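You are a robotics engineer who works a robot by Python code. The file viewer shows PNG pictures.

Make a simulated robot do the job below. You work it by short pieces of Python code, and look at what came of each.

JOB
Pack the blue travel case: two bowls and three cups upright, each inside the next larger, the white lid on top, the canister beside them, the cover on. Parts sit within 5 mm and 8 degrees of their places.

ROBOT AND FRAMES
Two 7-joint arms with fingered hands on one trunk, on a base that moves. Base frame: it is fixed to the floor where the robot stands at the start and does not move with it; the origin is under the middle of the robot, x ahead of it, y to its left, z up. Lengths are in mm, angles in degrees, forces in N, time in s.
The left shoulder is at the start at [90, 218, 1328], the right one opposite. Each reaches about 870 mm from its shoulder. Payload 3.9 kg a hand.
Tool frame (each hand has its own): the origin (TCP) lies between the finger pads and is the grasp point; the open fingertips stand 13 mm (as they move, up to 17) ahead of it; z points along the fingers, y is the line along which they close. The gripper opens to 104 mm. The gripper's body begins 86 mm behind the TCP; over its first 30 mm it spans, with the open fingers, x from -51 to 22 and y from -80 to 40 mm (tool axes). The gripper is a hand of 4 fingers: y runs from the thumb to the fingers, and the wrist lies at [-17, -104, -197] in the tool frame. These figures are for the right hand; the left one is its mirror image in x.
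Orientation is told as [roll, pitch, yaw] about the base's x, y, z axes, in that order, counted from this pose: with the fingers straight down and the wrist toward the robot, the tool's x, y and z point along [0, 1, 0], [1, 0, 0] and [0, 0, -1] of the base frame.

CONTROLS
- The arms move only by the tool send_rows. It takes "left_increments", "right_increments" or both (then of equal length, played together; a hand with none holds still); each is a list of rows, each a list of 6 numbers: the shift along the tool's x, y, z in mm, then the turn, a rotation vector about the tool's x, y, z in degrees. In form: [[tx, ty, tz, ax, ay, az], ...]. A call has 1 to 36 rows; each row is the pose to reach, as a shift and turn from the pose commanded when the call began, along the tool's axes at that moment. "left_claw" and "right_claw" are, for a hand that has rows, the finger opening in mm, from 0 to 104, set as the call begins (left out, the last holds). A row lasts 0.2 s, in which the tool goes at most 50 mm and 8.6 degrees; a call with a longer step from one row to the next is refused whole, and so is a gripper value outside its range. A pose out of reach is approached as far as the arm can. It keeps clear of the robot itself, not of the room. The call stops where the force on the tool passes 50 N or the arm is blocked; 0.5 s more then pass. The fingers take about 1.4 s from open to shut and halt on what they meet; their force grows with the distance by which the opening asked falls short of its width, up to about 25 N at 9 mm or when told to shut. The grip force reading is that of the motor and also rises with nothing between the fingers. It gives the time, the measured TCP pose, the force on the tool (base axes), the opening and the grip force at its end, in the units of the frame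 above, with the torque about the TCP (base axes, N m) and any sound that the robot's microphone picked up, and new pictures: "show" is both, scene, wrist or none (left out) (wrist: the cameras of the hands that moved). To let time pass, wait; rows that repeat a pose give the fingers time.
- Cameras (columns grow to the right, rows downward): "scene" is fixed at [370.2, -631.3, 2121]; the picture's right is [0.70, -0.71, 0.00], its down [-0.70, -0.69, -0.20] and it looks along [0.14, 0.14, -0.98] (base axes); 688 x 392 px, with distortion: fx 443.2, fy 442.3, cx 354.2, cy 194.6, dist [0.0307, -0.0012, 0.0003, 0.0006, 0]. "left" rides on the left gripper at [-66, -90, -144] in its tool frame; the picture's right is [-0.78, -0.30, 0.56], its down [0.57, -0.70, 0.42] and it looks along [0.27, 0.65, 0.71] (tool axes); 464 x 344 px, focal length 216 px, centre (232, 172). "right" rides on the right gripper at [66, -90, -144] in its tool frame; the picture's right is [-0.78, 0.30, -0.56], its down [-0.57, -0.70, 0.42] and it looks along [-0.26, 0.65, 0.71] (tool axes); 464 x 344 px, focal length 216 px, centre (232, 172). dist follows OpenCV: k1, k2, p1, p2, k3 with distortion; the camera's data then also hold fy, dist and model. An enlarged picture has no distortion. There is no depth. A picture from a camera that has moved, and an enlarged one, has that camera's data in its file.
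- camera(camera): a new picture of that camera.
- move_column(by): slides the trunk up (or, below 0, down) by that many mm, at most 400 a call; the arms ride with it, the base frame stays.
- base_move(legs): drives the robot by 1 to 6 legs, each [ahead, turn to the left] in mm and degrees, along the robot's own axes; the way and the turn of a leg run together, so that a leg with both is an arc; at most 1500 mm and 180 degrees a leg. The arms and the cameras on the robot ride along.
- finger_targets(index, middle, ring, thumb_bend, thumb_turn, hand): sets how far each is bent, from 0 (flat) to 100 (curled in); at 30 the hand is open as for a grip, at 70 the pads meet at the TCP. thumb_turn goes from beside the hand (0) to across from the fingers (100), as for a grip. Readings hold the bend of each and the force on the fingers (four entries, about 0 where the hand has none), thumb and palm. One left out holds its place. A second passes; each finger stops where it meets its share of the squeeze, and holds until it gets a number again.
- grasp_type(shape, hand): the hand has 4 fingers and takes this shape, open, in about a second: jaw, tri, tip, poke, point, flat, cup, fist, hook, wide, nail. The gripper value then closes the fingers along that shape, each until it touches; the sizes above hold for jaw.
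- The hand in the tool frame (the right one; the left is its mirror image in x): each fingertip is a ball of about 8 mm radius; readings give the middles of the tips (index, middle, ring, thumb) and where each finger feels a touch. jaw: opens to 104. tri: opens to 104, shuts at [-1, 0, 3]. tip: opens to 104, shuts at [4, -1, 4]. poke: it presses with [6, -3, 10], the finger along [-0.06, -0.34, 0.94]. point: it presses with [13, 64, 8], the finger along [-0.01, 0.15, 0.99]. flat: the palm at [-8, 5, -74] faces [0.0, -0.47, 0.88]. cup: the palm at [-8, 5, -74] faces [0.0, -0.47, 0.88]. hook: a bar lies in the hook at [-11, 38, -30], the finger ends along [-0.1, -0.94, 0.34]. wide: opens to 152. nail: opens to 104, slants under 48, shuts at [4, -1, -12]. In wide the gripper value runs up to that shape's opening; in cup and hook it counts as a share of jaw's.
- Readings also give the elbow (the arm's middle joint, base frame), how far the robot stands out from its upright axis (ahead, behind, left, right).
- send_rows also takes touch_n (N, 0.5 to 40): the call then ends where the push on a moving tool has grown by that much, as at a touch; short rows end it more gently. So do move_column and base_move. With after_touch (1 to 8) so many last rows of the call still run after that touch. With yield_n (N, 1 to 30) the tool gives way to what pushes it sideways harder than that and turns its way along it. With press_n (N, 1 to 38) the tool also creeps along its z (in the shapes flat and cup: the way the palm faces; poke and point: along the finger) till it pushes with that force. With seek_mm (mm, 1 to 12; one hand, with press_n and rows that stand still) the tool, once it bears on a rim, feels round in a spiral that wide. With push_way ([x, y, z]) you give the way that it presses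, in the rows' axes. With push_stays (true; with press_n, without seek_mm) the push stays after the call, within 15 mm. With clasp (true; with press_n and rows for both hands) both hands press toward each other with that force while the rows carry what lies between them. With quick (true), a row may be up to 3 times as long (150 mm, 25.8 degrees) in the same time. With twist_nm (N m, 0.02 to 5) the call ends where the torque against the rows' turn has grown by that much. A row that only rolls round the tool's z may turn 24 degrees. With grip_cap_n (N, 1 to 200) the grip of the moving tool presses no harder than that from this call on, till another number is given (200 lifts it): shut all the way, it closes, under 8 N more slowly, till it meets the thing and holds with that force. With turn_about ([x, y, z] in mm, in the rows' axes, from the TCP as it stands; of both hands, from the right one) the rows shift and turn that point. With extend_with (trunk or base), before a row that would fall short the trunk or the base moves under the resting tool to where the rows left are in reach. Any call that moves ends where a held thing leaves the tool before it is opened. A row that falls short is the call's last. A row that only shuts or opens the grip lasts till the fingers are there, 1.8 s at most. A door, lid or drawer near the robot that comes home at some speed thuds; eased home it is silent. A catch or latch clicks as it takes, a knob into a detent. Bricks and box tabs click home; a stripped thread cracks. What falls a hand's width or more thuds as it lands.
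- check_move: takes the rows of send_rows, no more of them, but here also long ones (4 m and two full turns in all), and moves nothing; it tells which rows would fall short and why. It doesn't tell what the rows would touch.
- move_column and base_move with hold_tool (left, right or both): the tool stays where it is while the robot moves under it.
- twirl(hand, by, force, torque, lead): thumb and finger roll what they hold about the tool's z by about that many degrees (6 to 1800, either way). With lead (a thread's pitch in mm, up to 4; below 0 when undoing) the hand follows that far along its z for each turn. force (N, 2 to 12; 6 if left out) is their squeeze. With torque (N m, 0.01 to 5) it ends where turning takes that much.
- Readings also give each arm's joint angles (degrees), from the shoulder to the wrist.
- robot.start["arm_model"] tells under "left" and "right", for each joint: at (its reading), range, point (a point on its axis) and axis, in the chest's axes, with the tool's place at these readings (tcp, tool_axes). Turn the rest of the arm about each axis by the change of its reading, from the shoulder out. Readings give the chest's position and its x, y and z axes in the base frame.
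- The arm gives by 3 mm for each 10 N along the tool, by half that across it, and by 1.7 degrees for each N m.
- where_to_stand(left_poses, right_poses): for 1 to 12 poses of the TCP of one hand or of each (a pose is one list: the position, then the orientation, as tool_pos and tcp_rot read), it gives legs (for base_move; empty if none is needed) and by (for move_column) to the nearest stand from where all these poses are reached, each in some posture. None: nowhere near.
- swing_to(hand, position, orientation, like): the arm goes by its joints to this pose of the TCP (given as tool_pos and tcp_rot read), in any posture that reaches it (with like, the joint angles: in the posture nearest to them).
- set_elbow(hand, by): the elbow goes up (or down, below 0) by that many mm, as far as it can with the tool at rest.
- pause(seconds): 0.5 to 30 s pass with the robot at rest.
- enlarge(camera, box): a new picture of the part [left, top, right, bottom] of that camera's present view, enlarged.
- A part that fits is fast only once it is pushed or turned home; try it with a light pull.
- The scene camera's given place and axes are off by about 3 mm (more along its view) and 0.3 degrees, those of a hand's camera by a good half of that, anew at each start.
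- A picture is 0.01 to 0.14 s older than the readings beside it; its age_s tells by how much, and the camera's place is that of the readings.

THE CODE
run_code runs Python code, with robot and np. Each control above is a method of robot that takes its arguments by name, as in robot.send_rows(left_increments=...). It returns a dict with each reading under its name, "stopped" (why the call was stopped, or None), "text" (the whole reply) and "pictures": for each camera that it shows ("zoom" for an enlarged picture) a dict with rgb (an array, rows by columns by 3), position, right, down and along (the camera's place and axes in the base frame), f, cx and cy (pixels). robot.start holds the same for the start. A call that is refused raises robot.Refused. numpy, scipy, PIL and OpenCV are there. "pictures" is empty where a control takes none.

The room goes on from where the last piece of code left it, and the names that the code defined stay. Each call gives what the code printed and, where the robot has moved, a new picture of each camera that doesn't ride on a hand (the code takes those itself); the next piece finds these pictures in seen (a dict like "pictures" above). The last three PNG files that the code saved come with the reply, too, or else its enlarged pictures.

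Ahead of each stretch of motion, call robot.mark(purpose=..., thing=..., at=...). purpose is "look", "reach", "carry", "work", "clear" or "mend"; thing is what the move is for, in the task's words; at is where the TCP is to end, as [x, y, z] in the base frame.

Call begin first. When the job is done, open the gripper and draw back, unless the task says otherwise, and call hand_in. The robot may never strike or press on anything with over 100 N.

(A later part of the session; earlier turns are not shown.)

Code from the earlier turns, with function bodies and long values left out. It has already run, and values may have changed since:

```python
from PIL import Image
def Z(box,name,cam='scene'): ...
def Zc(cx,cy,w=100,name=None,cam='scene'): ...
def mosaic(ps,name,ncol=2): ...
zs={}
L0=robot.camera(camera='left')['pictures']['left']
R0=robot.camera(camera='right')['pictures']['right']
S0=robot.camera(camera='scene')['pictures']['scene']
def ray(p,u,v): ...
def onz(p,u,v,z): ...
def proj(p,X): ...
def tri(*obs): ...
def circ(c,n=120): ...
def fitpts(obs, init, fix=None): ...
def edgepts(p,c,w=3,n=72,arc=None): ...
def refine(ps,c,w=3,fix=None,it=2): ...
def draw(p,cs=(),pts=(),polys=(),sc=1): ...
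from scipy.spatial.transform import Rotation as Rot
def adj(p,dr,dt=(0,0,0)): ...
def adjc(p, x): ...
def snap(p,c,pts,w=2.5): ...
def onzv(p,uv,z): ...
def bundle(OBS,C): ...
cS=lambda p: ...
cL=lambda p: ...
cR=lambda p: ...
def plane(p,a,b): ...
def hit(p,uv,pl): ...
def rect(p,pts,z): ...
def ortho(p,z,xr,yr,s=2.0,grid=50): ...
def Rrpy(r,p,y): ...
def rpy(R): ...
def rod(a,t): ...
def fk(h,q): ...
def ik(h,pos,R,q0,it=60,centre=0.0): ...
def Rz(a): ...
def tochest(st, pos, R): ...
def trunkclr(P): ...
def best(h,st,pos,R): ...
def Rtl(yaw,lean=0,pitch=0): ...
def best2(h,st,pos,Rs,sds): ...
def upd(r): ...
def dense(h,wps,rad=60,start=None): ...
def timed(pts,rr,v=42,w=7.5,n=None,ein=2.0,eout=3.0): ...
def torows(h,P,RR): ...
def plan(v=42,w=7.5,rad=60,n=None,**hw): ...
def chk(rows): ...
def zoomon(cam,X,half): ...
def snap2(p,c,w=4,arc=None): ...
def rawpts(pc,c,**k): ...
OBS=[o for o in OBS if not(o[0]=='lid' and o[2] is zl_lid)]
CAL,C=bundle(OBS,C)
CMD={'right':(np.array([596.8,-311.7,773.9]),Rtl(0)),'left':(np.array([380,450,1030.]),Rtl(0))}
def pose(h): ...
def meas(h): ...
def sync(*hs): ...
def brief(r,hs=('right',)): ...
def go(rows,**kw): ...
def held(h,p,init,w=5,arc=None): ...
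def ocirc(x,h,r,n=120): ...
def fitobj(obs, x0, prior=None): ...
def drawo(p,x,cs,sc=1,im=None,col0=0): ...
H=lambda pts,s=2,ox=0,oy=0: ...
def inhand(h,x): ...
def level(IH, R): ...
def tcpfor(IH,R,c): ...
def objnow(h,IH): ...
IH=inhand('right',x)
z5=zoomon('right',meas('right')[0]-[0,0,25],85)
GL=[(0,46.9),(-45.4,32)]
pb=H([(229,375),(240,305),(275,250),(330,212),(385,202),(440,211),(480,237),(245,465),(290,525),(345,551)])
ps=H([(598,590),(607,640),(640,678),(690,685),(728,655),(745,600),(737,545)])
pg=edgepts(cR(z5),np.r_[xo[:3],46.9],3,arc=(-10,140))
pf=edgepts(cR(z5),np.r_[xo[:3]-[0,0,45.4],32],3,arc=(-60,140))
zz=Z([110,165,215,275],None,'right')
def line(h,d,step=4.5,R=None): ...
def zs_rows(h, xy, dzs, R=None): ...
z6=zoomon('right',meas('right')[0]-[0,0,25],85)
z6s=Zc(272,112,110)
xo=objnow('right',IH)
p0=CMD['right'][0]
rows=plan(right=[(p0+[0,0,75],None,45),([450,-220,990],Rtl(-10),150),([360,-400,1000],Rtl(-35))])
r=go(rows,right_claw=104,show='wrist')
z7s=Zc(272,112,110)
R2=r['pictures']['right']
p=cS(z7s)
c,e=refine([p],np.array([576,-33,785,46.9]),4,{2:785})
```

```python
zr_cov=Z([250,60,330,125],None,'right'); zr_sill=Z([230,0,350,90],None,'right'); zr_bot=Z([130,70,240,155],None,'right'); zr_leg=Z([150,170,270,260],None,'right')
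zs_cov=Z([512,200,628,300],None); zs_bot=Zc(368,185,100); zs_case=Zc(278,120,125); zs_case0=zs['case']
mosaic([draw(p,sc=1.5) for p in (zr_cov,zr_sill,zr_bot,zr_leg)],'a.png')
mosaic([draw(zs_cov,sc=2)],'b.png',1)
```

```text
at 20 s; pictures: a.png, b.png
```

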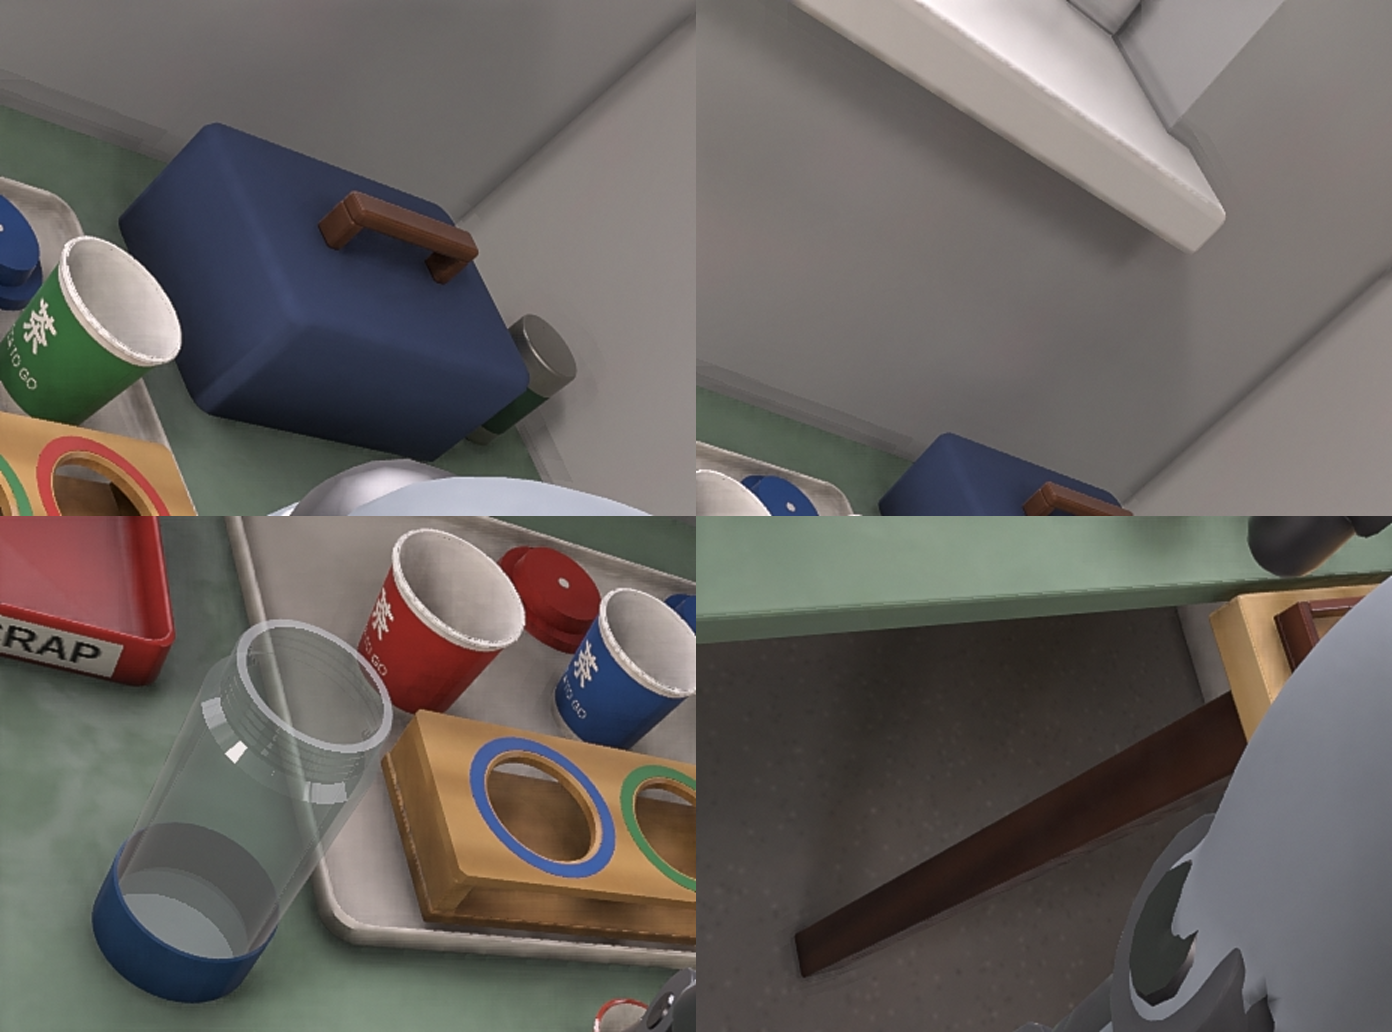

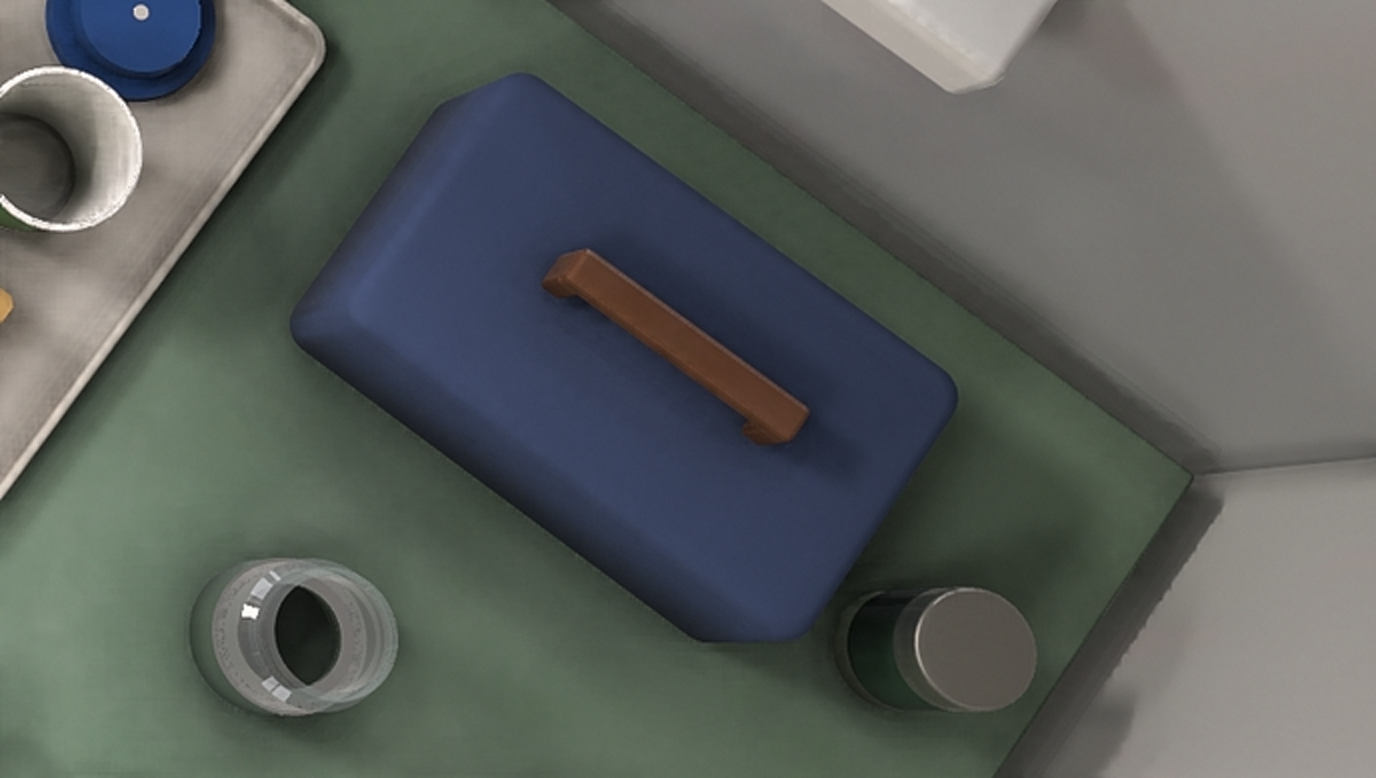

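```python
def t2(a,b): return tri((cS(zs_cov),a[0]/2,a[1]/2),(cR(zr_cov),b[0]/1.5,b[1]/1.5))
print('handle LB',t2((588,250),(356,191)),'LF',t2((570,277),(358,213)),'RF',t2((790,440),(476,253)))
print('handle foot LF',t2((549,291),(338,250)))
print('cover top back-left',t2((522,72),(216,123)))
print('can top',t2((977,650),(548,346)))
print('cover bottom FL',t2((293,335),(205,412)),'FR',t2((700,640),(435,459)))
print('sill low',tri((cS(zs_cov),953/2,92/2),(cR(zr_sill),(1194-696)/1.5,252/1.5)),'sill top',tri((cS(zs_cov),992/2,83/2),(cR(zr_sill),(1225-696)/1.5,215/1.5)))
print('bottle top',tri((cS(zs['clear']),1228-688,666-389),(cR(zr_bot),314/1.5,(686-516)/1.5)))
print('leg',onz(cR(zr_leg),(796-696)/1.5,(935-516)/1.5,0),onz(cR(zr_leg),(804-696)/1.5,(977-516)/1.5,0))
print('wall corner', [onz(cS(zs_cov),1205/2,475/2,z).round() for z in (730,)], 'table corner',onz(cS(zs_cov),1193/2,477/2,730).round())
pl=plane(cS(zs_cov),(1230/2,472/2),(1370/2,458/2)); print('wall corner line',hit(cR(zr_cov),(690/1.5,20/1.5),pl).round(),hit(cR(zr_cov),(480/1.5,205/1.5),pl).round())
def drive(legs,s=(3.5,0.4,-0.1),n=20):
    x,y,a=s; out=[]
    for d,t in legs:
        for k in range(n):
            a+=t/n/2; x+=d/n*np.cos(np.radians(a)); y+=d/n*np.sin(np.radians(a)); a+=t/n/2; out.append((x,y,a))
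    return np.array(out)
from scipy.optimize import fsolve
f=lambda v: drive([[100,v[0]],[v[1],0],[110,28.1-v[0]]])[-1,:2]-[340,-412]
v=fsolve(f,[-65,350]); LEGS=[[100,round(v[0],1)],[round(v[1],1),0],[110,round(28.1-v[0],1)]]; print(LEGS)
D=drive(LEGS)
def basedist(s,P):
    q=Rz(s[2]).T[:2,:2]@(np.array(P)-s[:2]); return np.linalg.norm(np.maximum(np.abs(q)-[110,97],0))-125
print('leg clearance',min(basedist(s,(465,-700)) for s in D))
for s in D[9::6]:
    T=lambda b:(s[:2]+Rz(s[2])[:2,:2]@np.array(b)).round()
    print(s.round(),'Lfing',T([455,440]),'Rfing',T([420,-440]),'Relb',T([-73,-390]))
```

```text
handle LB (array([ 892.7, -938.1,  823.5]), [1.4, 1.4]) LF (array([ 882.4, -940.2,  819.4]), [2.2, 2.2]) RF (array([  891.7, -1036.9,   821.3]), [2.5, 2.5])
handle foot LF (array([ 878.4, -943.1,  801.4]), [0.6, 0.6])
cover top back-left (array([ 937.7, -882.4,  799.3]), [0.3, 0.3])
can top (array([  891.8, -1146. ,   790.1]), [2.8, 2.8])
cover bottom FL (array([ 820.4, -897.4,  731.1]), [1.0, 1.0]) FR (array([  840.6, -1088.3,   732.9]), [2.1, 2.1])
sill low (array([ 969.6, -961.7,  953.7]), [1.6, 1.6]) sill top (array([ 970.2, -961.3,  977.8]), [3.3, 3.3])
bottle top (array([ 611.9, -440.2,  868.5]), [0.8, 0.8])
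leg [ 482.75 -707.06    0.  ] [ 445.7  -711.15    0.  ]
wall corner [array([ 1030., -1193.,   730.])] table corner [ 1026. -1190.   730.]
wall corner line [ 1064. -1220.   907.] [ 1065. -1222.   755.]
[[100, np.float64(-63.8)], [np.float64(369.2), 0], [110, np.float64(91.9)]]
leg clearance 58.64330439200077
[ 51. -13. -32.] Lfing [670. 119.] Rfing [ 174. -609.] Relb [-218. -305.]
[ 73. -33. -51.] Lfing [ 701. -111.] Rfing [  -6. -636.] Relb [-276. -221.]
[100. -83. -64.] Lfing [ 696. -298.] Rfing [-110. -654.] Relb [-282. -189.]
[ 149. -183.  -64.] Lfing [ 744. -398.] Rfing [ -61. -753.] Relb [-233. -289.]
[ 198. -282.  -64.] Lfing [ 793. -497.] Rfing [ -13. -853.] Relb [-185. -388.]
[ 246. -381.  -64.] Lfing [ 842. -596.] Rfing [  36. -952.] Relb [-136. -487.]
[ 267. -407.  -36.] Lfing [ 895. -322.] Rfing [  345. -1010.] Relb [ -22. -677.]
[ 298. -419.   -9.] Lfing [814. -54.] Rfing [ 646. -918.] Relb [ 166. -793.]
[ 330. -416.   19.] Lfing [619. 147.] Rfing [ 870. -697.] Relb [ 387. -809.]
at 20 s; pictures: none, as the robot has not moved
```

```python
def segd(P,a,b):
    a=np.array(a,float);b=np.array(b,float); t=np.clip((P-a)@(b-a)/((b-a)@(b-a)),0,1); return np.linalg.norm(P-a-t*(b-a))
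for l1,l3,l4 in ((100,110,0),(60,200,0),(60,260,0),(80,120,80),(60,300,0)):
    mk=lambda v:[[l1,v[0]],[v[1],0],[l3,28.1-v[0]]]+([[l4,0]] if l4 else [])
    v=fsolve(lambda v: drive(mk(v))[-1,:2]-[340,-412],[-70,300]); D=drive(mk(v))
    dc=ds=dc2=1e9
    for s in D:
        for b in ([445,440,1022],[445,490,1022]):
            P=np.r_[s[:2],0]+Rz(s[2])@np.array(b)
            dc=min(dc,segd(P,[852,-94,994],[815,290,994])); ds=min(ds,segd(P,[970,-961,980],[847,300,980]))
        P=np.r_[s[:2],0]+Rz(s[2])@np.array([415,-440,990]); dc2=min(dc2,segd(P,[553,-1180,994],[170,-1217,994]))
    print(np.round(mk(v),1).tolist(),'len',round(l1+l3+l4+v[1]),'card',round(dc),'sill',round(ds),'card2',round(dc2),'leg',round(min(basedist(s,(465,-705)) for s in D)),'ymin',D[:,1].min().round())
```

```text
[[100.0, -63.8], [369.2, 0.0], [110.0, 91.9]] len 579 card 29 sill 42 card2 192 leg 63 ymin -420.0
[[60.0, -68.7], [342.0, 0.0], [200.0, 96.8]] len 602 card 40 sill 57 card2 199 leg 70 ymin -426.0
[[60.0, -73.9], [301.5, 0.0], [260.0, 102.0]] len 622 card 58 sill 79 card2 202 leg 73 ymin -429.0
[[80.0, -73.2], [380.8, 0.0], [120.0, 101.3], [80.0, 0.0]] len 661 card 74 sill 73 card2 161 leg 66 ymin -457.0
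[[60.0, -77.7], [274.6, 0.0], [300.0, 105.8]] len 635 card 67 sill 93 card2 204 leg 74 ymin -431.0
at 20 s; pictures: none, as the robot has not moved
```

```python
robot.mark(purpose='reach',thing='white bowl (the smaller bowl)',at=[692,-1093,772])
r=upd(robot.base_move(legs=[[60,-73.9],[301.5,0],[260,102.0]]))
sync('left','right'); brief(r,('left','right')); print(r['robot x, y, heading'],r['chest position'],r['chest axes'],r['stands out'])
```

```text
t 29.5 stopped: None
left pos [465.7, 161.7, 1029.0] cmd [ 465.7  161.7 1029. ] rot [0.0, 0.2, 27.4] F [0.3, 0.5, 0.1] T [0.01, 0.04, 0.01] w 104.0 grip 0.1
   q [-14.8, 145.6, -35.5, 118.6, -115.0, -12.5, -115.1] elbow [265.6, 4.6, 1532.0] ff [0.0, 0.0, 0.0, 0.1, 0.0, 0.0] tips [[-12.6, 58.6, 3.9], [10.5, 59.9, 3.7], [34.7, 60.2, 0.3], [0.5, -60.0, 0.4]]
right pos [839.5, -602.8, 1001.1] cmd [ 839.5 -602.8 1001.1] rot [0.0, 0.2, -7.5] F [0.2, -0.1, -0.6] T [-0.03, 0.03, -0.01] w 101.4 grip 0.0
   q [-34.8, 37.0, 5.2, 143.7, 8.3, -79.9, 52.2] elbow [447.6, -790.7, 1115.9] ff [0.0, 0.1, 0.1, 0.1, 0.0, 0.0] tips [[11.9, 58.9, 2.8], [-10.4, 60.3, 4.6], [-29.4, -7.3, -53.8], [0.0, -60.7, 1.3]]
   cut short leg 3
[336.2, -410.2, 27.4] [336.4, -412.7, 1311.4] [[0.8882, 0.4595, -0.0003], [-0.4595, 0.8882, 0.0002], [0.0003, 0.0, 1.0]] [456.0, 241.0, 545.0, 464.0]
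at 29 s; pictures: scene
```

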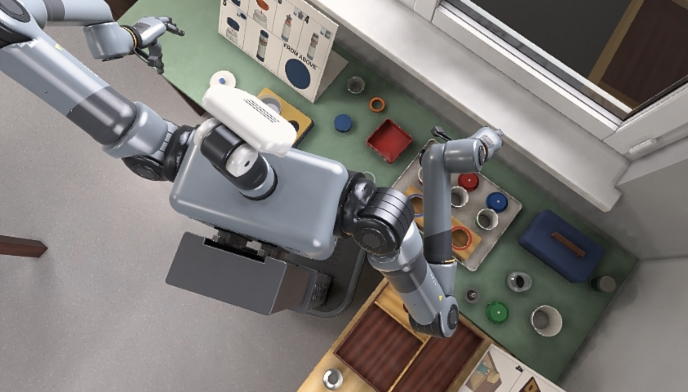

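```python
print(r['text'][:300], '...', r['text'][-400:])
L2=robot.camera(camera='left')['pictures']['left']; R3=robot.camera(camera='right')['pictures']['right']
mosaic([draw(cL(L2),[C['big'],C['sm'],C['lid']],sc=1.4),draw(cR(R3),sc=1.4)],'a.png')
def longrows(h,wps):
    p0,R=CMD[h]; return {h+'_increments':[[round(float(x),2) for x in np.r_[R.T@(np.array(p,float)-p0),np.degrees(Rot.from_matrix(R.T@RR).as_rotvec())]] for p,RR in wps]}
for yaw in (-45,-60):
    chk(longrows('right',[([720,-950,930],Rtl(yaw)),([692,-1093,850],Rtl(yaw)),([692,-1093,772],Rtl(yaw)),([692,-1093,860],Rtl(yaw)),([740,-800,930],Rtl(0)),([740,-450,950],Rtl(40)),([600,-100,900],Rtl(70)),([575,-33,790],Rtl(70))]))
```

```text
time: 29.5
left_tool_pos: [465.7, 161.7, 1029.0]
left_tcp_rot: [0.0, 0.2, 27.4]
left_wrist_force: [0.3, 0.5, 0.1]
left_ft_torque: [0.01, 0.04, 0.01]
left_width: 104.0
left_finger_force: 0.1
left_shape: jaw
left_bend: [30.0, 30.0, 30.0, 30.0, 98.0]
left_finger forces: [0.0, 0.0, 0.0, 0.1, 0.0, 0.0]
l ... 53.8], [0.0, -60.7, 1.3]]
right_joint angles: [-34.8, 37.0, 5.2, 143.7, 8.3, -79.9, 52.2]
right_elbow: [447.6, -790.7, 1115.9]
trunk travel left (down, up): [-764.0, 176.0]
robot x, y, heading: [336.2, -410.2, 27.4]
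stands out: [456.0, 241.0, 545.0, 464.0]
chest position: [336.4, -412.7, 1311.4]
chest axes: [[0.8882, 0.4595, -0.0003], [-0.4595, 0.8882, 0.0002], [0.0003, 0.0, 1.0]]
cut short: leg 3
8 rows: right hand would fall short: row 6, 7, 8 (row 6: joint 1, 4 at its end (1 is at the shoulder); short by 241.0 mm and 27.0 degrees; another posture of the arm reaches the last pose; with extend_with the robot looks for a place from which the rows are in reach)
right fingertips at the last pose, as now bent (base frame): [[584.0, 26.0, 787.0], [606.0, 19.0, 786.0], [601.0, -50.0, 844.0], [555.0, -90.0, 789.0]]
8 rows: right hand would fall short: row 6, 7, 8 (row 6: joint 1, 4 at its end (1 is at the shoulder); short by 241.0 mm and 27.0 degrees; another posture of the arm reaches the last pose; with extend_with the robot looks for a place from which the rows are in reach)
right fingertips at the last pose, as now bent (base frame): [[584.0, 26.0, 787.0], [606.0, 19.0, 786.0], [601.0, -50.0, 844.0], [555.0, -90.0, 789.0]]
at 29 s; pictures: scene, a.png
```

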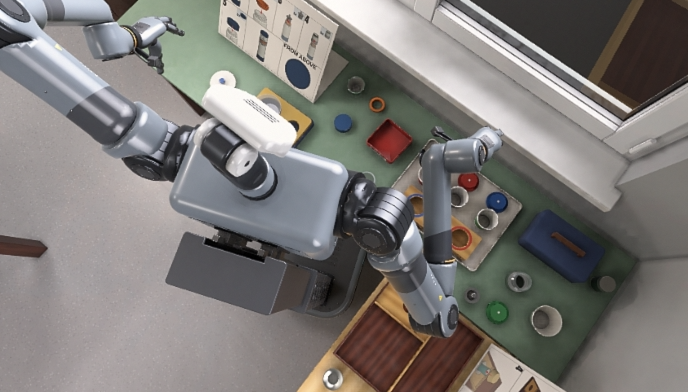

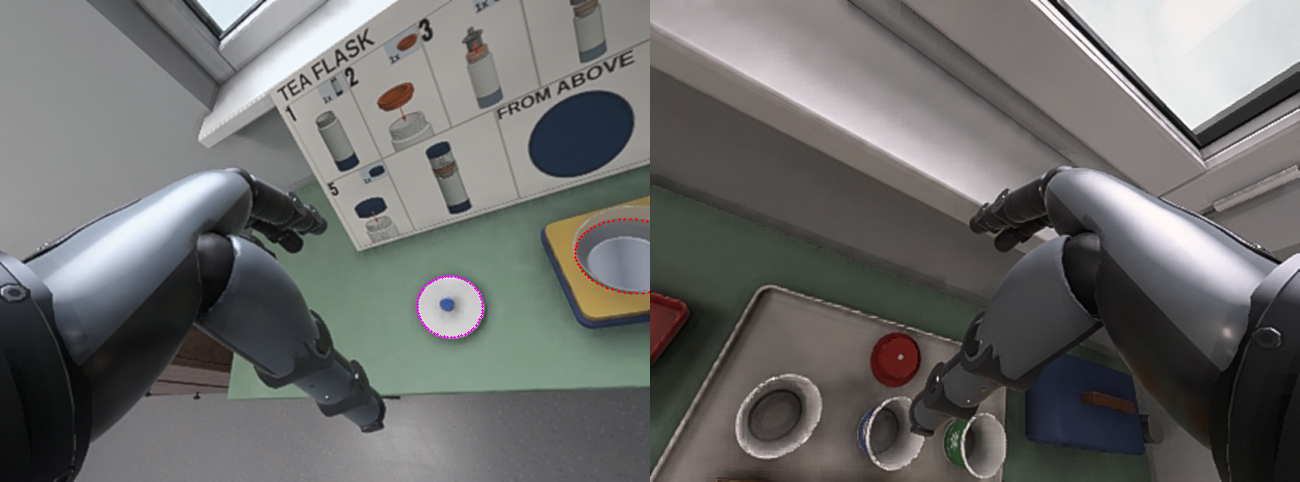

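```python
def short(rows):
    r=robot.check_move(**rows); print(r['text'].split('\n')[0][:330]); return r
pre=[([760,-900,920],Rtl(-35)),([692,-1093,850],Rtl(-50)),([692,-1093,772],Rtl(-50)),([692,-1093,860],Rtl(-50))]
for mid in ([([790,-900,890],Rtl(-30)),([830,-700,890],Rtl(-5)),([815,-480,890],Rtl(25)),([730,-260,880],Rtl(50)),([600,-70,860],Rtl(70)),([575,-33,790],Rtl(70))],
            [([790,-900,890],Rtl(-20)),([830,-700,890],Rtl(15)),([815,-480,890],Rtl(45)),([730,-260,880],Rtl(65)),([600,-70,860],Rtl(80)),([575,-33,790],Rtl(80))],
            [([790,-900,890],Rtl(-30)),([830,-700,890],Rtl(-10)),([815,-480,890],Rtl(10)),([730,-260,880],Rtl(30)),([600,-70,860],Rtl(45)),([575,-33,790],Rtl(45))]):
    short(longrows('right',pre+mid))
print(onz(cR(R3),*np.array([780-650,416])/1.4,820))
print(tri((cS(S0),857/2,350/2),(cR(R3),(778-650)/1.4,416/1.4),(cR(R2),(1437-1032)/2,164/2)))
```

```text
every row is in reach
every row is in reach
every row is in reach
[ 769.09 -552.73  820.  ]
(array([ 769.8, -553.6,  793.4]), [1.9, 0.4, 1.9])
at 29 s; pictures: scene
```

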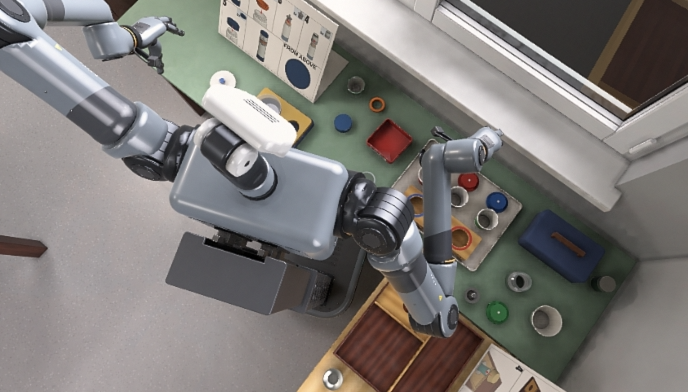

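```python
rows=plan(right=[([770,-850,940],Rtl(-32),150),([695,-1070,885],Rtl(-50),60),([692,-1093,830],Rtl(-50))]); short(rows)
r=go(rows,right_claw=104,show='wrist'); R4=r['pictures']['right']
wb=np.array([692,-1093,778,43.]); cn=np.array([895,-1148,785,23.])
z8=zoomon('right',wb[:3]-[0,0,20],70); z8c=zoomon('right',cn[:3]-[0,0,20],35); z8v=zoomon('right',[885,-988,790],75)
mosaic([draw(cR(R4),[wb,cn],sc=1.5),draw(cR(z8),[wb,[692,-1093,734,25.4]],sc=1.5),draw(cR(z8c),[cn,np.r_[cn[:2],730,23]],sc=1.5),draw(z8v,sc=1.5)],'a.png')
```

```text
every row is in reach
t 33.0 stopped: None
right pos [691.3, -1093.4, 830.2] cmd [  692. -1093.   830.] rot [0.3, 0.3, -49.8] F [0.4, -0.5, 0.1] T [0.03, 0.03, -0.01] w 101.4 grip 0.1
   q [-43.6, 25.1, 45.3, 81.5, 35.2, -39.0, 25.5] elbow [382.5, -773.3, 1124.8] ff [0.0, 0.0, 0.1, 0.0, 0.0, 0.1] tips [[11.9, 58.9, 2.8], [-10.4, 60.3, 4.6], [-29.4, -7.3, -53.8], [0.0, -60.7, 1.3]]
   right joints allow a turn about the tool's z of [120.0, -70.0]
at 33 s; pictures: scene, a.png
```

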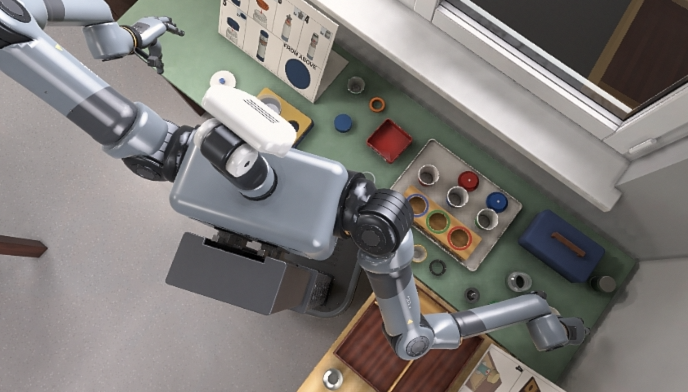

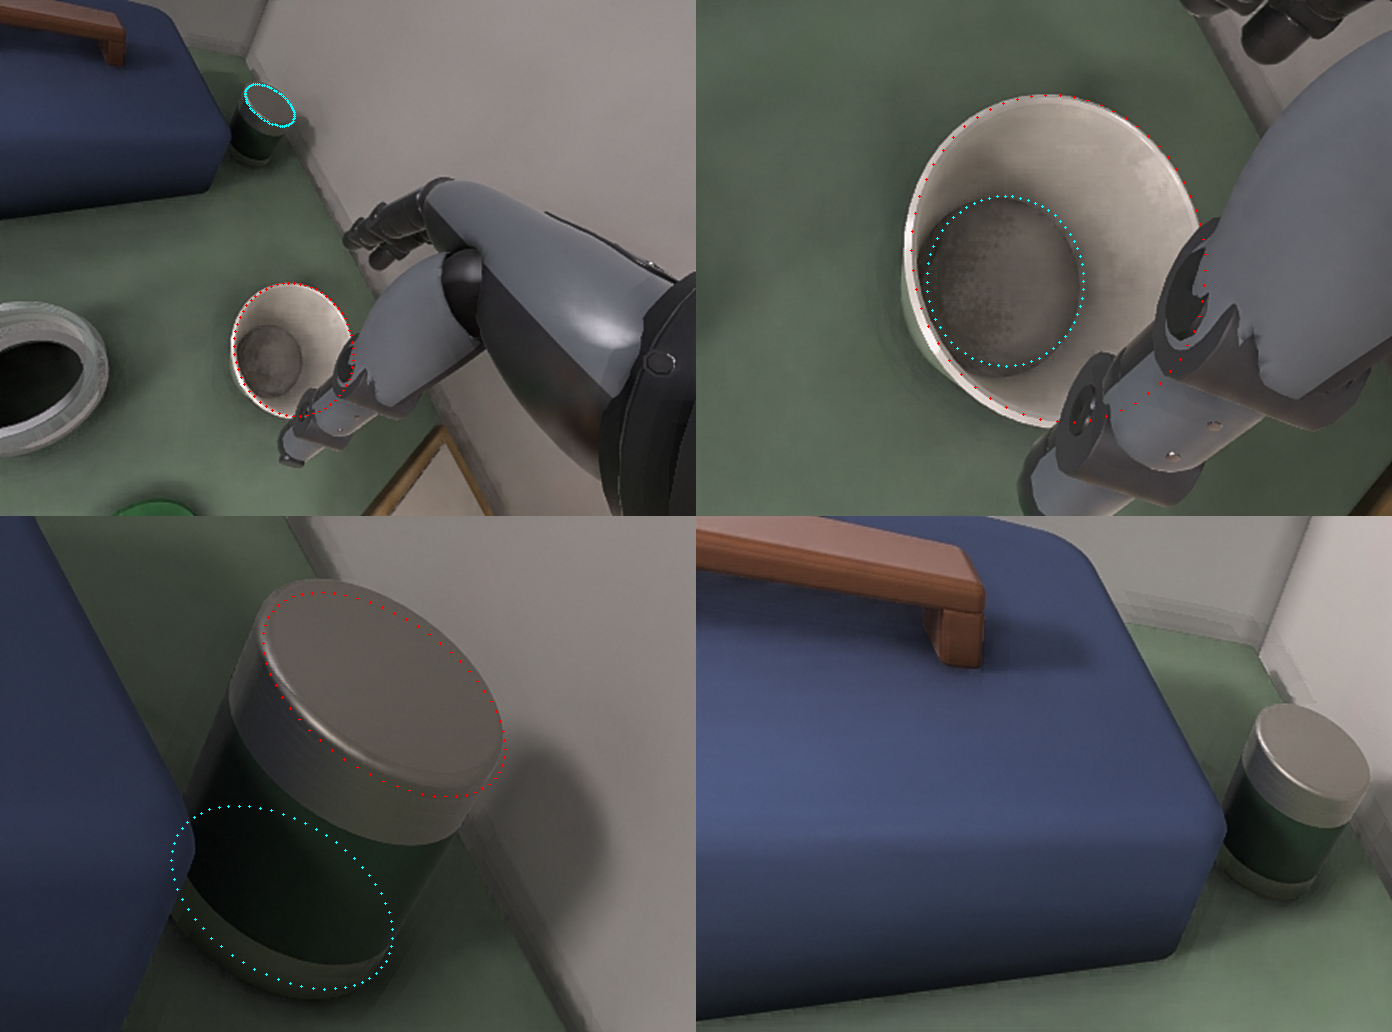

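```python
OBS+=[('wb','S',zs['bowl'],H([(252,190),(452,204),(345,93),(358,302),(420,130),(425,273),(283,120),(275,265)],1)),
('wb','R',z8,H([(903,245),(915,180),(950,128),(1000,100),(1055,95),(1110,110),(1160,150),(1199,222),(912,318),(950,380),(1000,415),(1045,427)],1.5,696)),
('wbf','R',z8,H([(1000,197),(1050,212),(1086,280),(1060,352),(1000,377),(950,212)],1.5,696)),
('wbf','S',zs['bowl'],[(367,192),(310,127),(314,252),(350,146),(352,236)]),
('cn','S',zs['can'],[(369,195),(477,200),(420,142),(424,251)]),
('cn','R',z8c,H([(257,622),(275,588),(318,578),(380,597),(440,637),(490,698),(504,750),(480,785),(440,788),(370,765),(300,712)],1.5,0,516))]
C.update(wb=wb,wbf=np.array([692,-1093,734,26.]),cn=cn)
CAL,C=bundle(OBS,C)
print({k:v.round(2) for k,v in CAL.items()}); print(C)
print('can bottom',fitpts([(cR(z8c),H([(172,920),(215,963),(270,990),(320,997),(365,985),(385,965)],1.5,0,516))],[895,-1148,730,23],{0:C['cn'][0],1:C['cn'][1]}))
mosaic([draw(cR(z8),[C['wb'],C['wbf']],sc=1.5),draw(cS(zs['bowl']),[C['wb'],C['wbf']]),draw(cR(z8c),[C['cn'],np.r_[C['cn'][:2],730,23]],sc=1.5),draw(cS(zs['can']),[C['cn'],np.r_[C['cn'][:2],730,23]])],'a.png')
```

```text
{'S': array([ 0.11, -0.02,  0.27,  0.3 , -1.24,  2.83]), 'L': array([-0.  ,  0.28,  0.04,  0.68, -1.71, -0.59]), 'R': array([-0.04,  0.19, -0.23,  1.39,  0.01,  3.07])}
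{'big': array([576.5, -35.3, 763. ,  42.2]), 'sm': array([ 589.1, -132.3,  763.7,   24. ]), 'gl': array([ 597.6, -313.7,  779. ,   46.8]), 'glb': array([ 597.5, -313.5,  733.6,   31.9]), 'gc': array([ 838.6, -177.8,  763.8,   29.8]), 'lid': array([542.2, 154.4, 738.5,  43.1]), 'wb': array([  691.5, -1091.8,   781.7,    43. ]), 'wbf': array([  690.7, -1090.2,   741.6,    26.4]), 'cn': array([  894.1, -1147.9,   787.4,    23.1])}
can bottom (array([  894.1, -1147.9,   728.9,    24.4]), 0.34)
at 33 s; pictures: a.png
```

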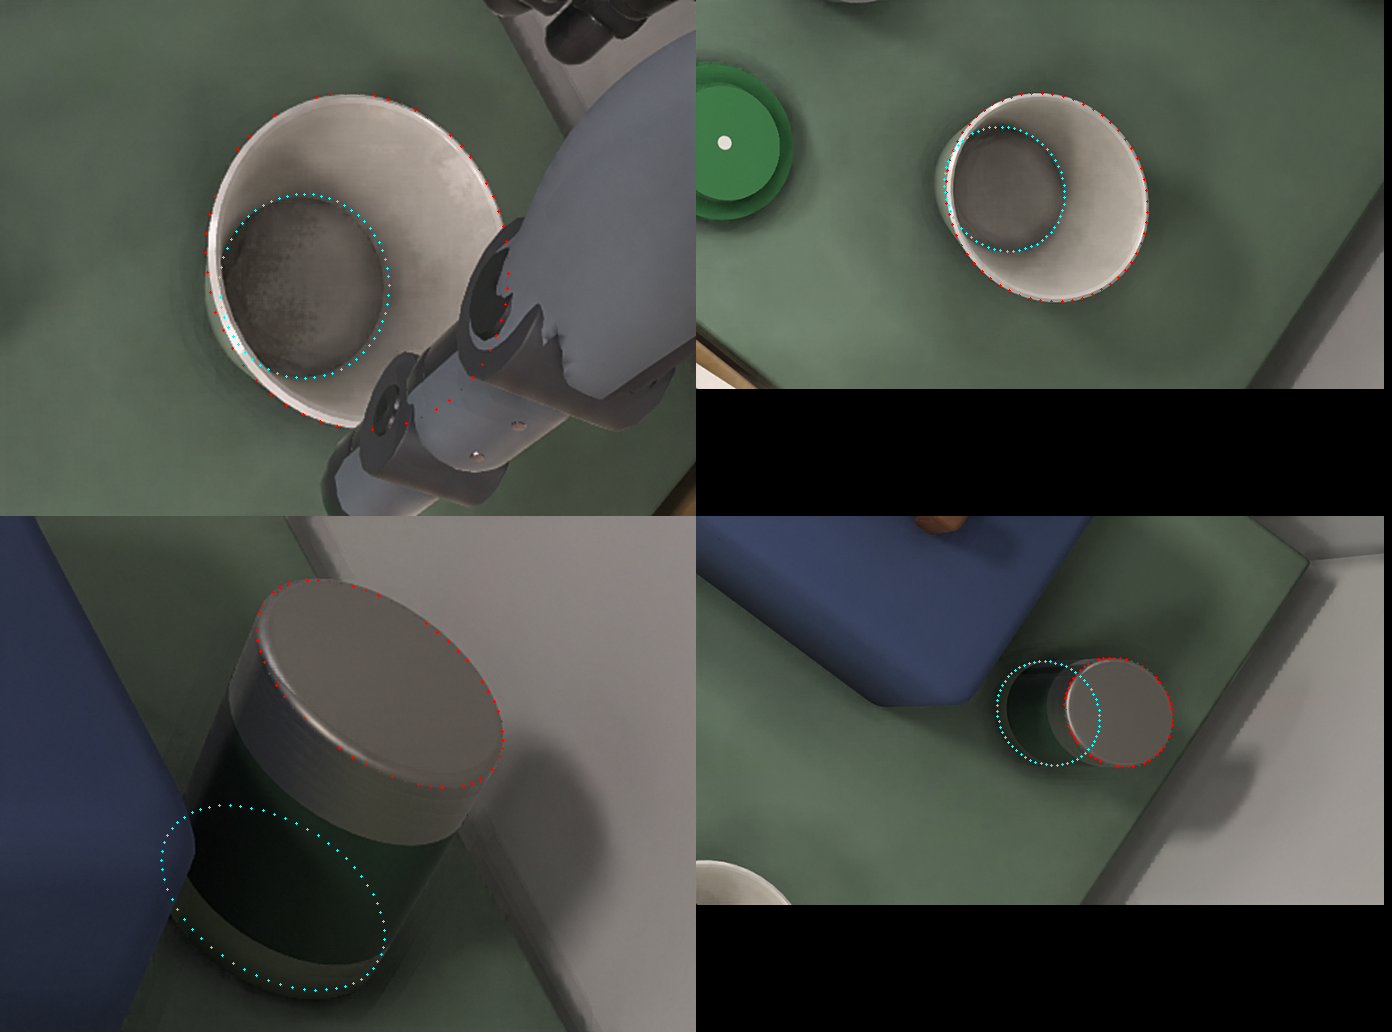

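```python
CALb=CAL; Cb=C
def target(h,p):  # command so that the measured pose lands at p (half of the present offset kept)
    return np.array(p,float)+0.5*(CMD[h][0]-meas(h)[0])
rows=plan(v=25,right=[(target('right',[691.6,-1091.7,776]),Rtl(-50))])
r=go(rows)
r=go({'right_increments':[[0]*6]*4},right_claw=0,grip_cap_n=9,show='wrist')
z9=zoomon('right',meas('right')[0]-[0,0,15],85)
mosaic([draw(cR(z9),[C['wb'],C['wbf']],sc=2)],'a.png',1)
```

```text
t 34.5 stopped: None
right pos [691.8, -1091.4, 773.9] cmd [  691.9 -1091.5   775.9] rot [0.2, 0.2, -49.8] F [0.1, 0.2, -0.8] T [-0.01, -0.05, 0.01] w 101.4 grip 0.1
   q [-37.7, 25.5, 42.6, 70.5, 33.9, -32.1, 23.0] elbow [410.4, -766.9, 1103.3] ff [0.0, 0.0, 0.0, 0.1, 0.0, 0.0] tips [[11.9, 58.9, 2.8], [-10.4, 60.3, 4.6], [-29.4, -7.3, -53.8], [0.0, -60.7, 1.3]]
   right joints allow a turn about the tool's z of [100.0, -10.0]
t 36.4 stopped: None
right pos [691.3, -1091.4, 774.1] cmd [  691.9 -1091.5   775.9] rot [0.2, 0.3, -49.8] F [0.6, 0.7, -0.8] T [0.01, 0.02, 0.0] w 82.2 grip 8.8
   q [-37.7, 25.5, 42.6, 70.5, 33.9, -32.1, 23.0] elbow [410.4, -766.9, 1103.3] ff [3.7, 4.3, 0.0, 0.0, 7.7, 0.0] tips [[11.1, 43.3, 3.2], [-10.9, 44.1, 3.9], [-30.0, -7.0, -59.5], [-0.2, -51.6, 3.9]]
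   right_mean force [0.07, 0.05, 0.1]
   right_touch [[8.6, 40.5, -4.2], [-11.7, 37.6, 2.2], None, [-0.2, -42.7, -7.1]]
   right joints allow a turn about the tool's z of [100.0, -10.0]
at 36 s; pictures: scene, a.png
```

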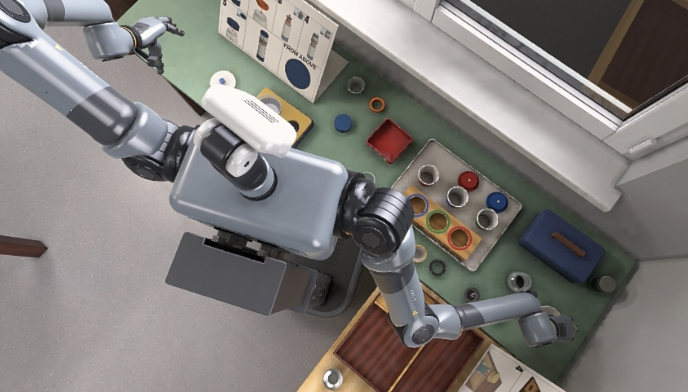

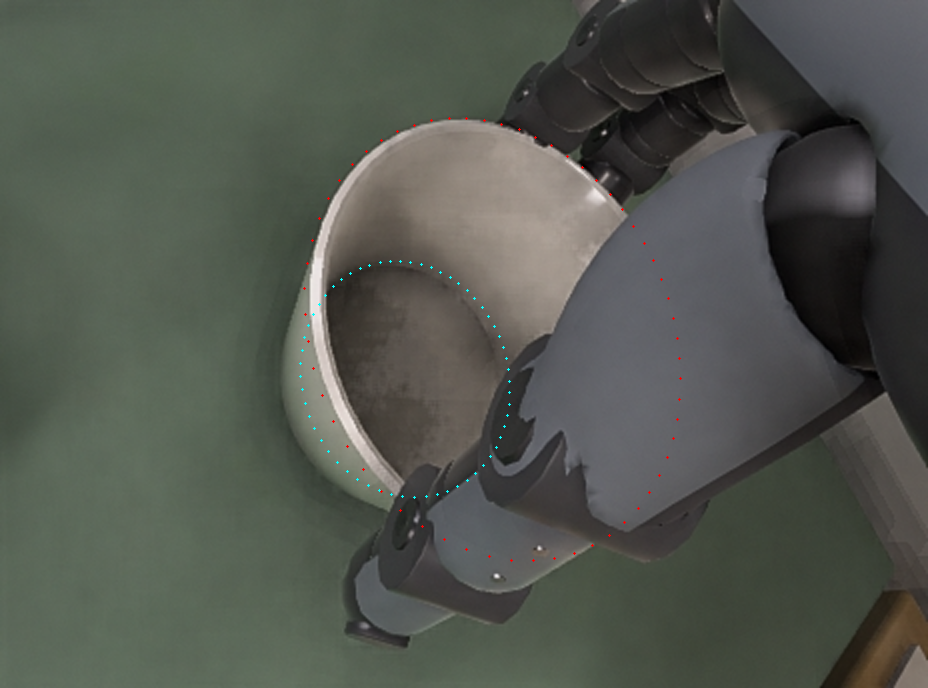

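```python
robot.mark(purpose='carry',thing='white bowl (the smaller bowl) into the glass bowl',at=[576,-34,793])
p0=CMD['right'][0]
r=go(plan(v=24,right=[(p0+[0,0,70],None)]),show='wrist')
z10=zoomon('right',meas('right')[0]-[0,0,15],85)
d=meas('right')[0]-[691.3,-1091.4,774.1]
mosaic([draw(cR(z10),[C['wb']+np.r_[d,0],C['wbf']+np.r_[d,0]],sc=2)],'a.png',1)
```

```text
t 38.1 stopped: None
right pos [692.2, -1091.5, 845.6] cmd [  692.  -1091.5   845.9] rot [0.2, 0.2, -49.8] F [-0.1, 0.0, -1.0] T [0.02, 0.02, 0.04] w 83.2 grip 9.0
   q [-45.0, 24.9, 46.3, 84.5, 35.3, -41.0, 26.2] elbow [375.5, -776.1, 1130.5] ff [3.3, 4.3, 0.0, 0.0, 7.5, 0.0] tips [[10.7, 43.9, 4.3], [-10.4, 42.8, 3.9], [-29.9, -4.9, -64.5], [-0.2, -51.6, 3.9]]
   right_touch [[9.4, 40.8, -4.6], [-10.6, 37.3, 1.7], None, [-0.1, -42.3, -7.2]]
   right joints allow a turn about the tool's z of [120.0, -70.0]
at 38 s; pictures: scene, a.png
```

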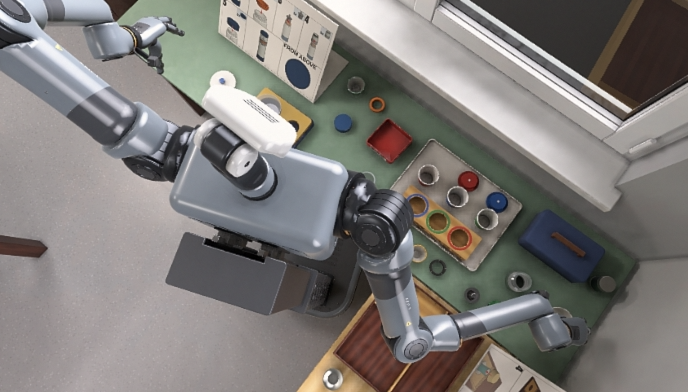

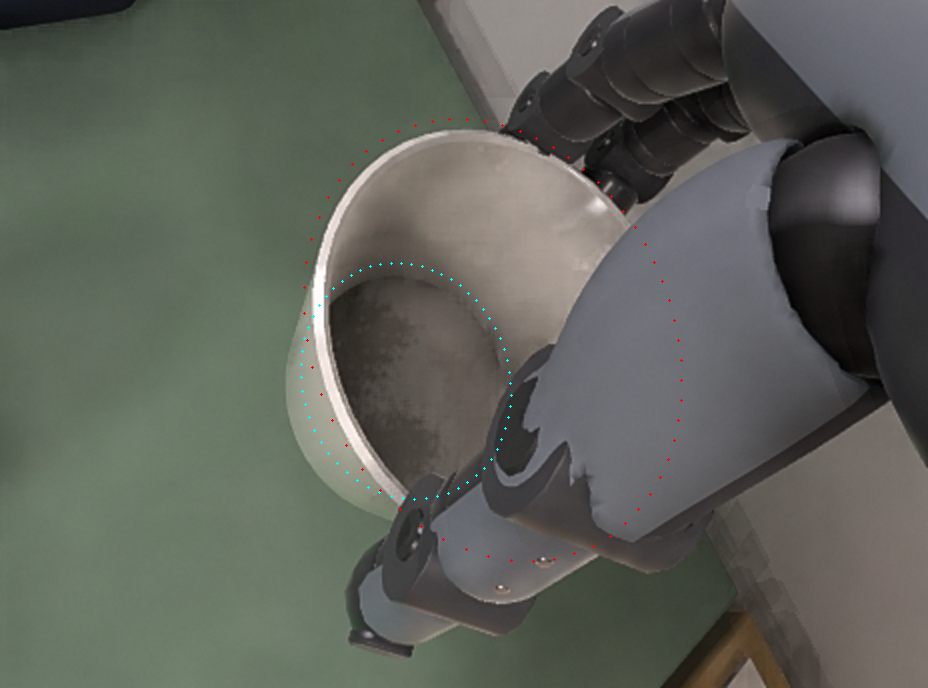

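```python
def Bof(p):
    U,_,V=np.linalg.svd(np.c_[p['right'],p['down'],p['along']]); return U@V
MNT={}
for h,p in (('right',R0),('left',L0)):
    t=np.array(robot.start[h+'_tool_pos']); R=Rrpy(*robot.start[h+'_tcp_rot'])
    MNT[h]=(R.T@(p['position']-t),R.T@Bof(p)); print(h,MNT[h][0])
def toolof(h,p):
    R=Bof(p)@MNT[h][1].T; return p['position']-R@MNT[h][0],R
print(toolof('right',z10)[0],toolof('right',z9)[0],toolof('right',z8)[0],toolof('right',R4)[0])
def inhand(h,x,p):
    t,R=toolof(h,p); n=Rot.from_rotvec(np.radians([x[3],x[4],0])).as_matrix()[:,2]
    return R.T@(np.array(x[:3])-t),R.T@n
def objin(h,IH,p):
    t,R=toolof(h,p); n=R@IH[1]; return np.r_[t+R@IH[0],np.degrees(-n[1]),np.degrees(n[0])]
rim=H([(312,300),(320,245),(342,196),(380,155),(430,132),(480,130),(530,143),(585,178),(630,222),(319,370),(345,435),(395,497)])
flo=H([(345,285),(390,276),(440,286),(480,325),(500,370)])
x0=np.r_[C['wb'][:3]+d,0,0]
x,e=fitobj([(cR(z10),0,43.0,rim),(cR(z10),-41,26.2,flo)],x0,[3,3,1.5,2,2]); print(x,e)
IH=inhand('right',x,z10); print(IH)
Rg=level(IH,Rtl(65)); print(rpy(Rg))
T=tcpfor(IH,Rg,[575.5,-33.5,848]); print(T)
rows=plan(v=48,w=8,rad=150,right=[([745,-960,895],Rtl(-32)),([830,-720,890],Rtl(-2)),([815,-470,890],Rtl(28)),([720,-230,880],Rtl(50)),(T+[20,-28,20],Rg,40),(T,Rg)]); print(len(rows['right_increments'])); short(rows)
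mosaic([drawo(cR(z10),x,[(0,43),(-41,26.2)],2)],'a.png',1)
```

```text
right [  65.71  -89.19 -142.91]
left [ -65.35  -91.55 -143.25]
[  690.82 -1091.94   845.45] [  691.42 -1091.26   774.58] [  691.25 -1092.7    830.27] [  691.25 -1092.7    830.27]
[  689.4 -1089.9   856.7     3.7     0.2] 0.64
(array([  0.24,  -2.5 , -11.24]), array([-0.04,  0.05, -1.  ]))
[-2.24 -2.8  65.05]
[577.4  -31.02 836.91]
27
every row is in reach
at 38 s; pictures: scene, a.png
```

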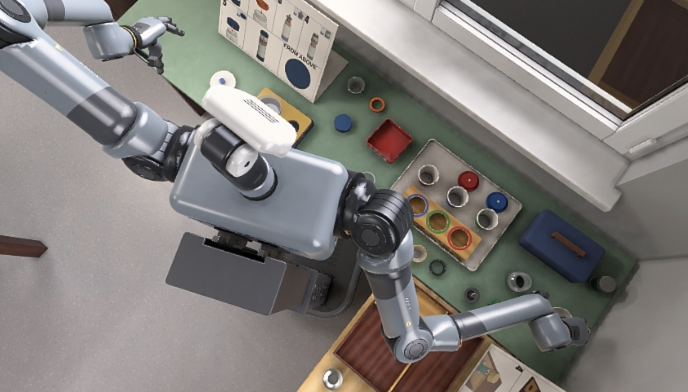

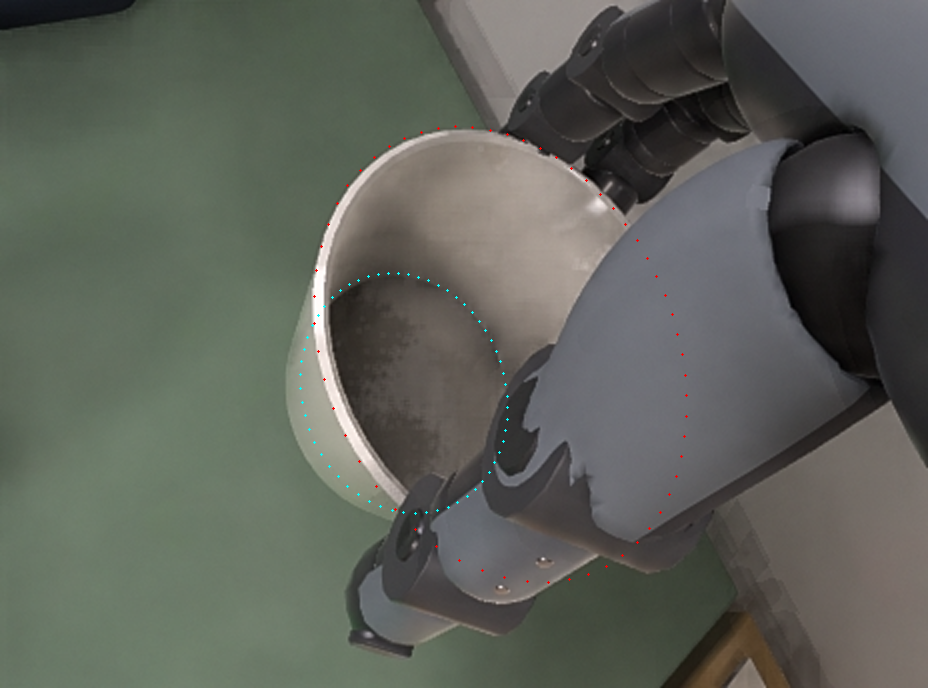

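```python
MNT['right']=(np.array([66,-90,-144.]),MNT['right'][1]); MNT['left']=(np.array([-66,-90,-144.]),MNT['left'][1])
IH=(np.array([0,-0.5,-7.2]),np.array([0,0,-1.]))
Rg=Rtl(65); T=tcpfor(IH,Rg,[575.5,-33.5,846]); print(T)
rows=plan(v=48,w=8,rad=150,right=[([745,-960,895],Rtl(-32)),([830,-720,890],Rtl(-2)),([815,-470,890],Rtl(28)),([720,-230,880],Rtl(50)),(T+[20,-28,20],Rg,40),(T,Rg)]); short(rows)
r=go(rows,show='wrist')
z11=zoomon('right',meas('right')[0]-[0,0,30],85)
glc=np.array([575.0,-33.0,785,46.9]); xo=objin('right',IH,z11); print(xo)
WB=[(0,43),(-41,26.2)]
L3=robot.camera(camera='left')['pictures']['left']; z11l=Z([360,90,464,250],None,'left')
mosaic([drawo(cR(z11),xo,WB,2,draw(cR(z11),[[0,0,0,1],[0,0,0,1],[0,0,0,1],glc,np.r_[C['sm'][:3],25.5]],sc=2)),drawo(cL(z11l),xo,WB,2,draw(cL(z11l),[[0,0,0,1],[0,0,0,1],[0,0,0,1],glc],sc=2))],'a.png')
```

```text
[575.71 -33.05 838.8 ]
every row is in reach
t 43.9 stopped: None
right pos [575.9, -32.4, 837.4] cmd [575.7 -33.  838.8] rot [0.0, 0.3, 64.7] F [0.5, -0.2, -1.0] T [-0.02, -0.01, 0.01] w 82.6 grip 8.8
   q [23.8, -2.7, -74.7, 79.9, -5.9, -61.6, 50.2] elbow [584.2, -478.0, 1051.2] ff [3.0, 4.1, 0.0, 0.0, 7.0, 0.0] tips [[10.7, 43.9, 4.3], [-10.4, 42.8, 3.9], [-29.9, -4.9, -64.5], [-0.2, -51.6, 3.9]]
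   right_touch [[9.0, 40.5, -5.2], [-11.0, 38.3, 3.2], None, [-0.1, -42.8, -5.9]]
   right joints allow a turn about the tool's z of [0.0, -100.0]
[575.67 -33.22 845.01  -0.24  -0.02]
at 44 s; pictures: scene, a.png
```

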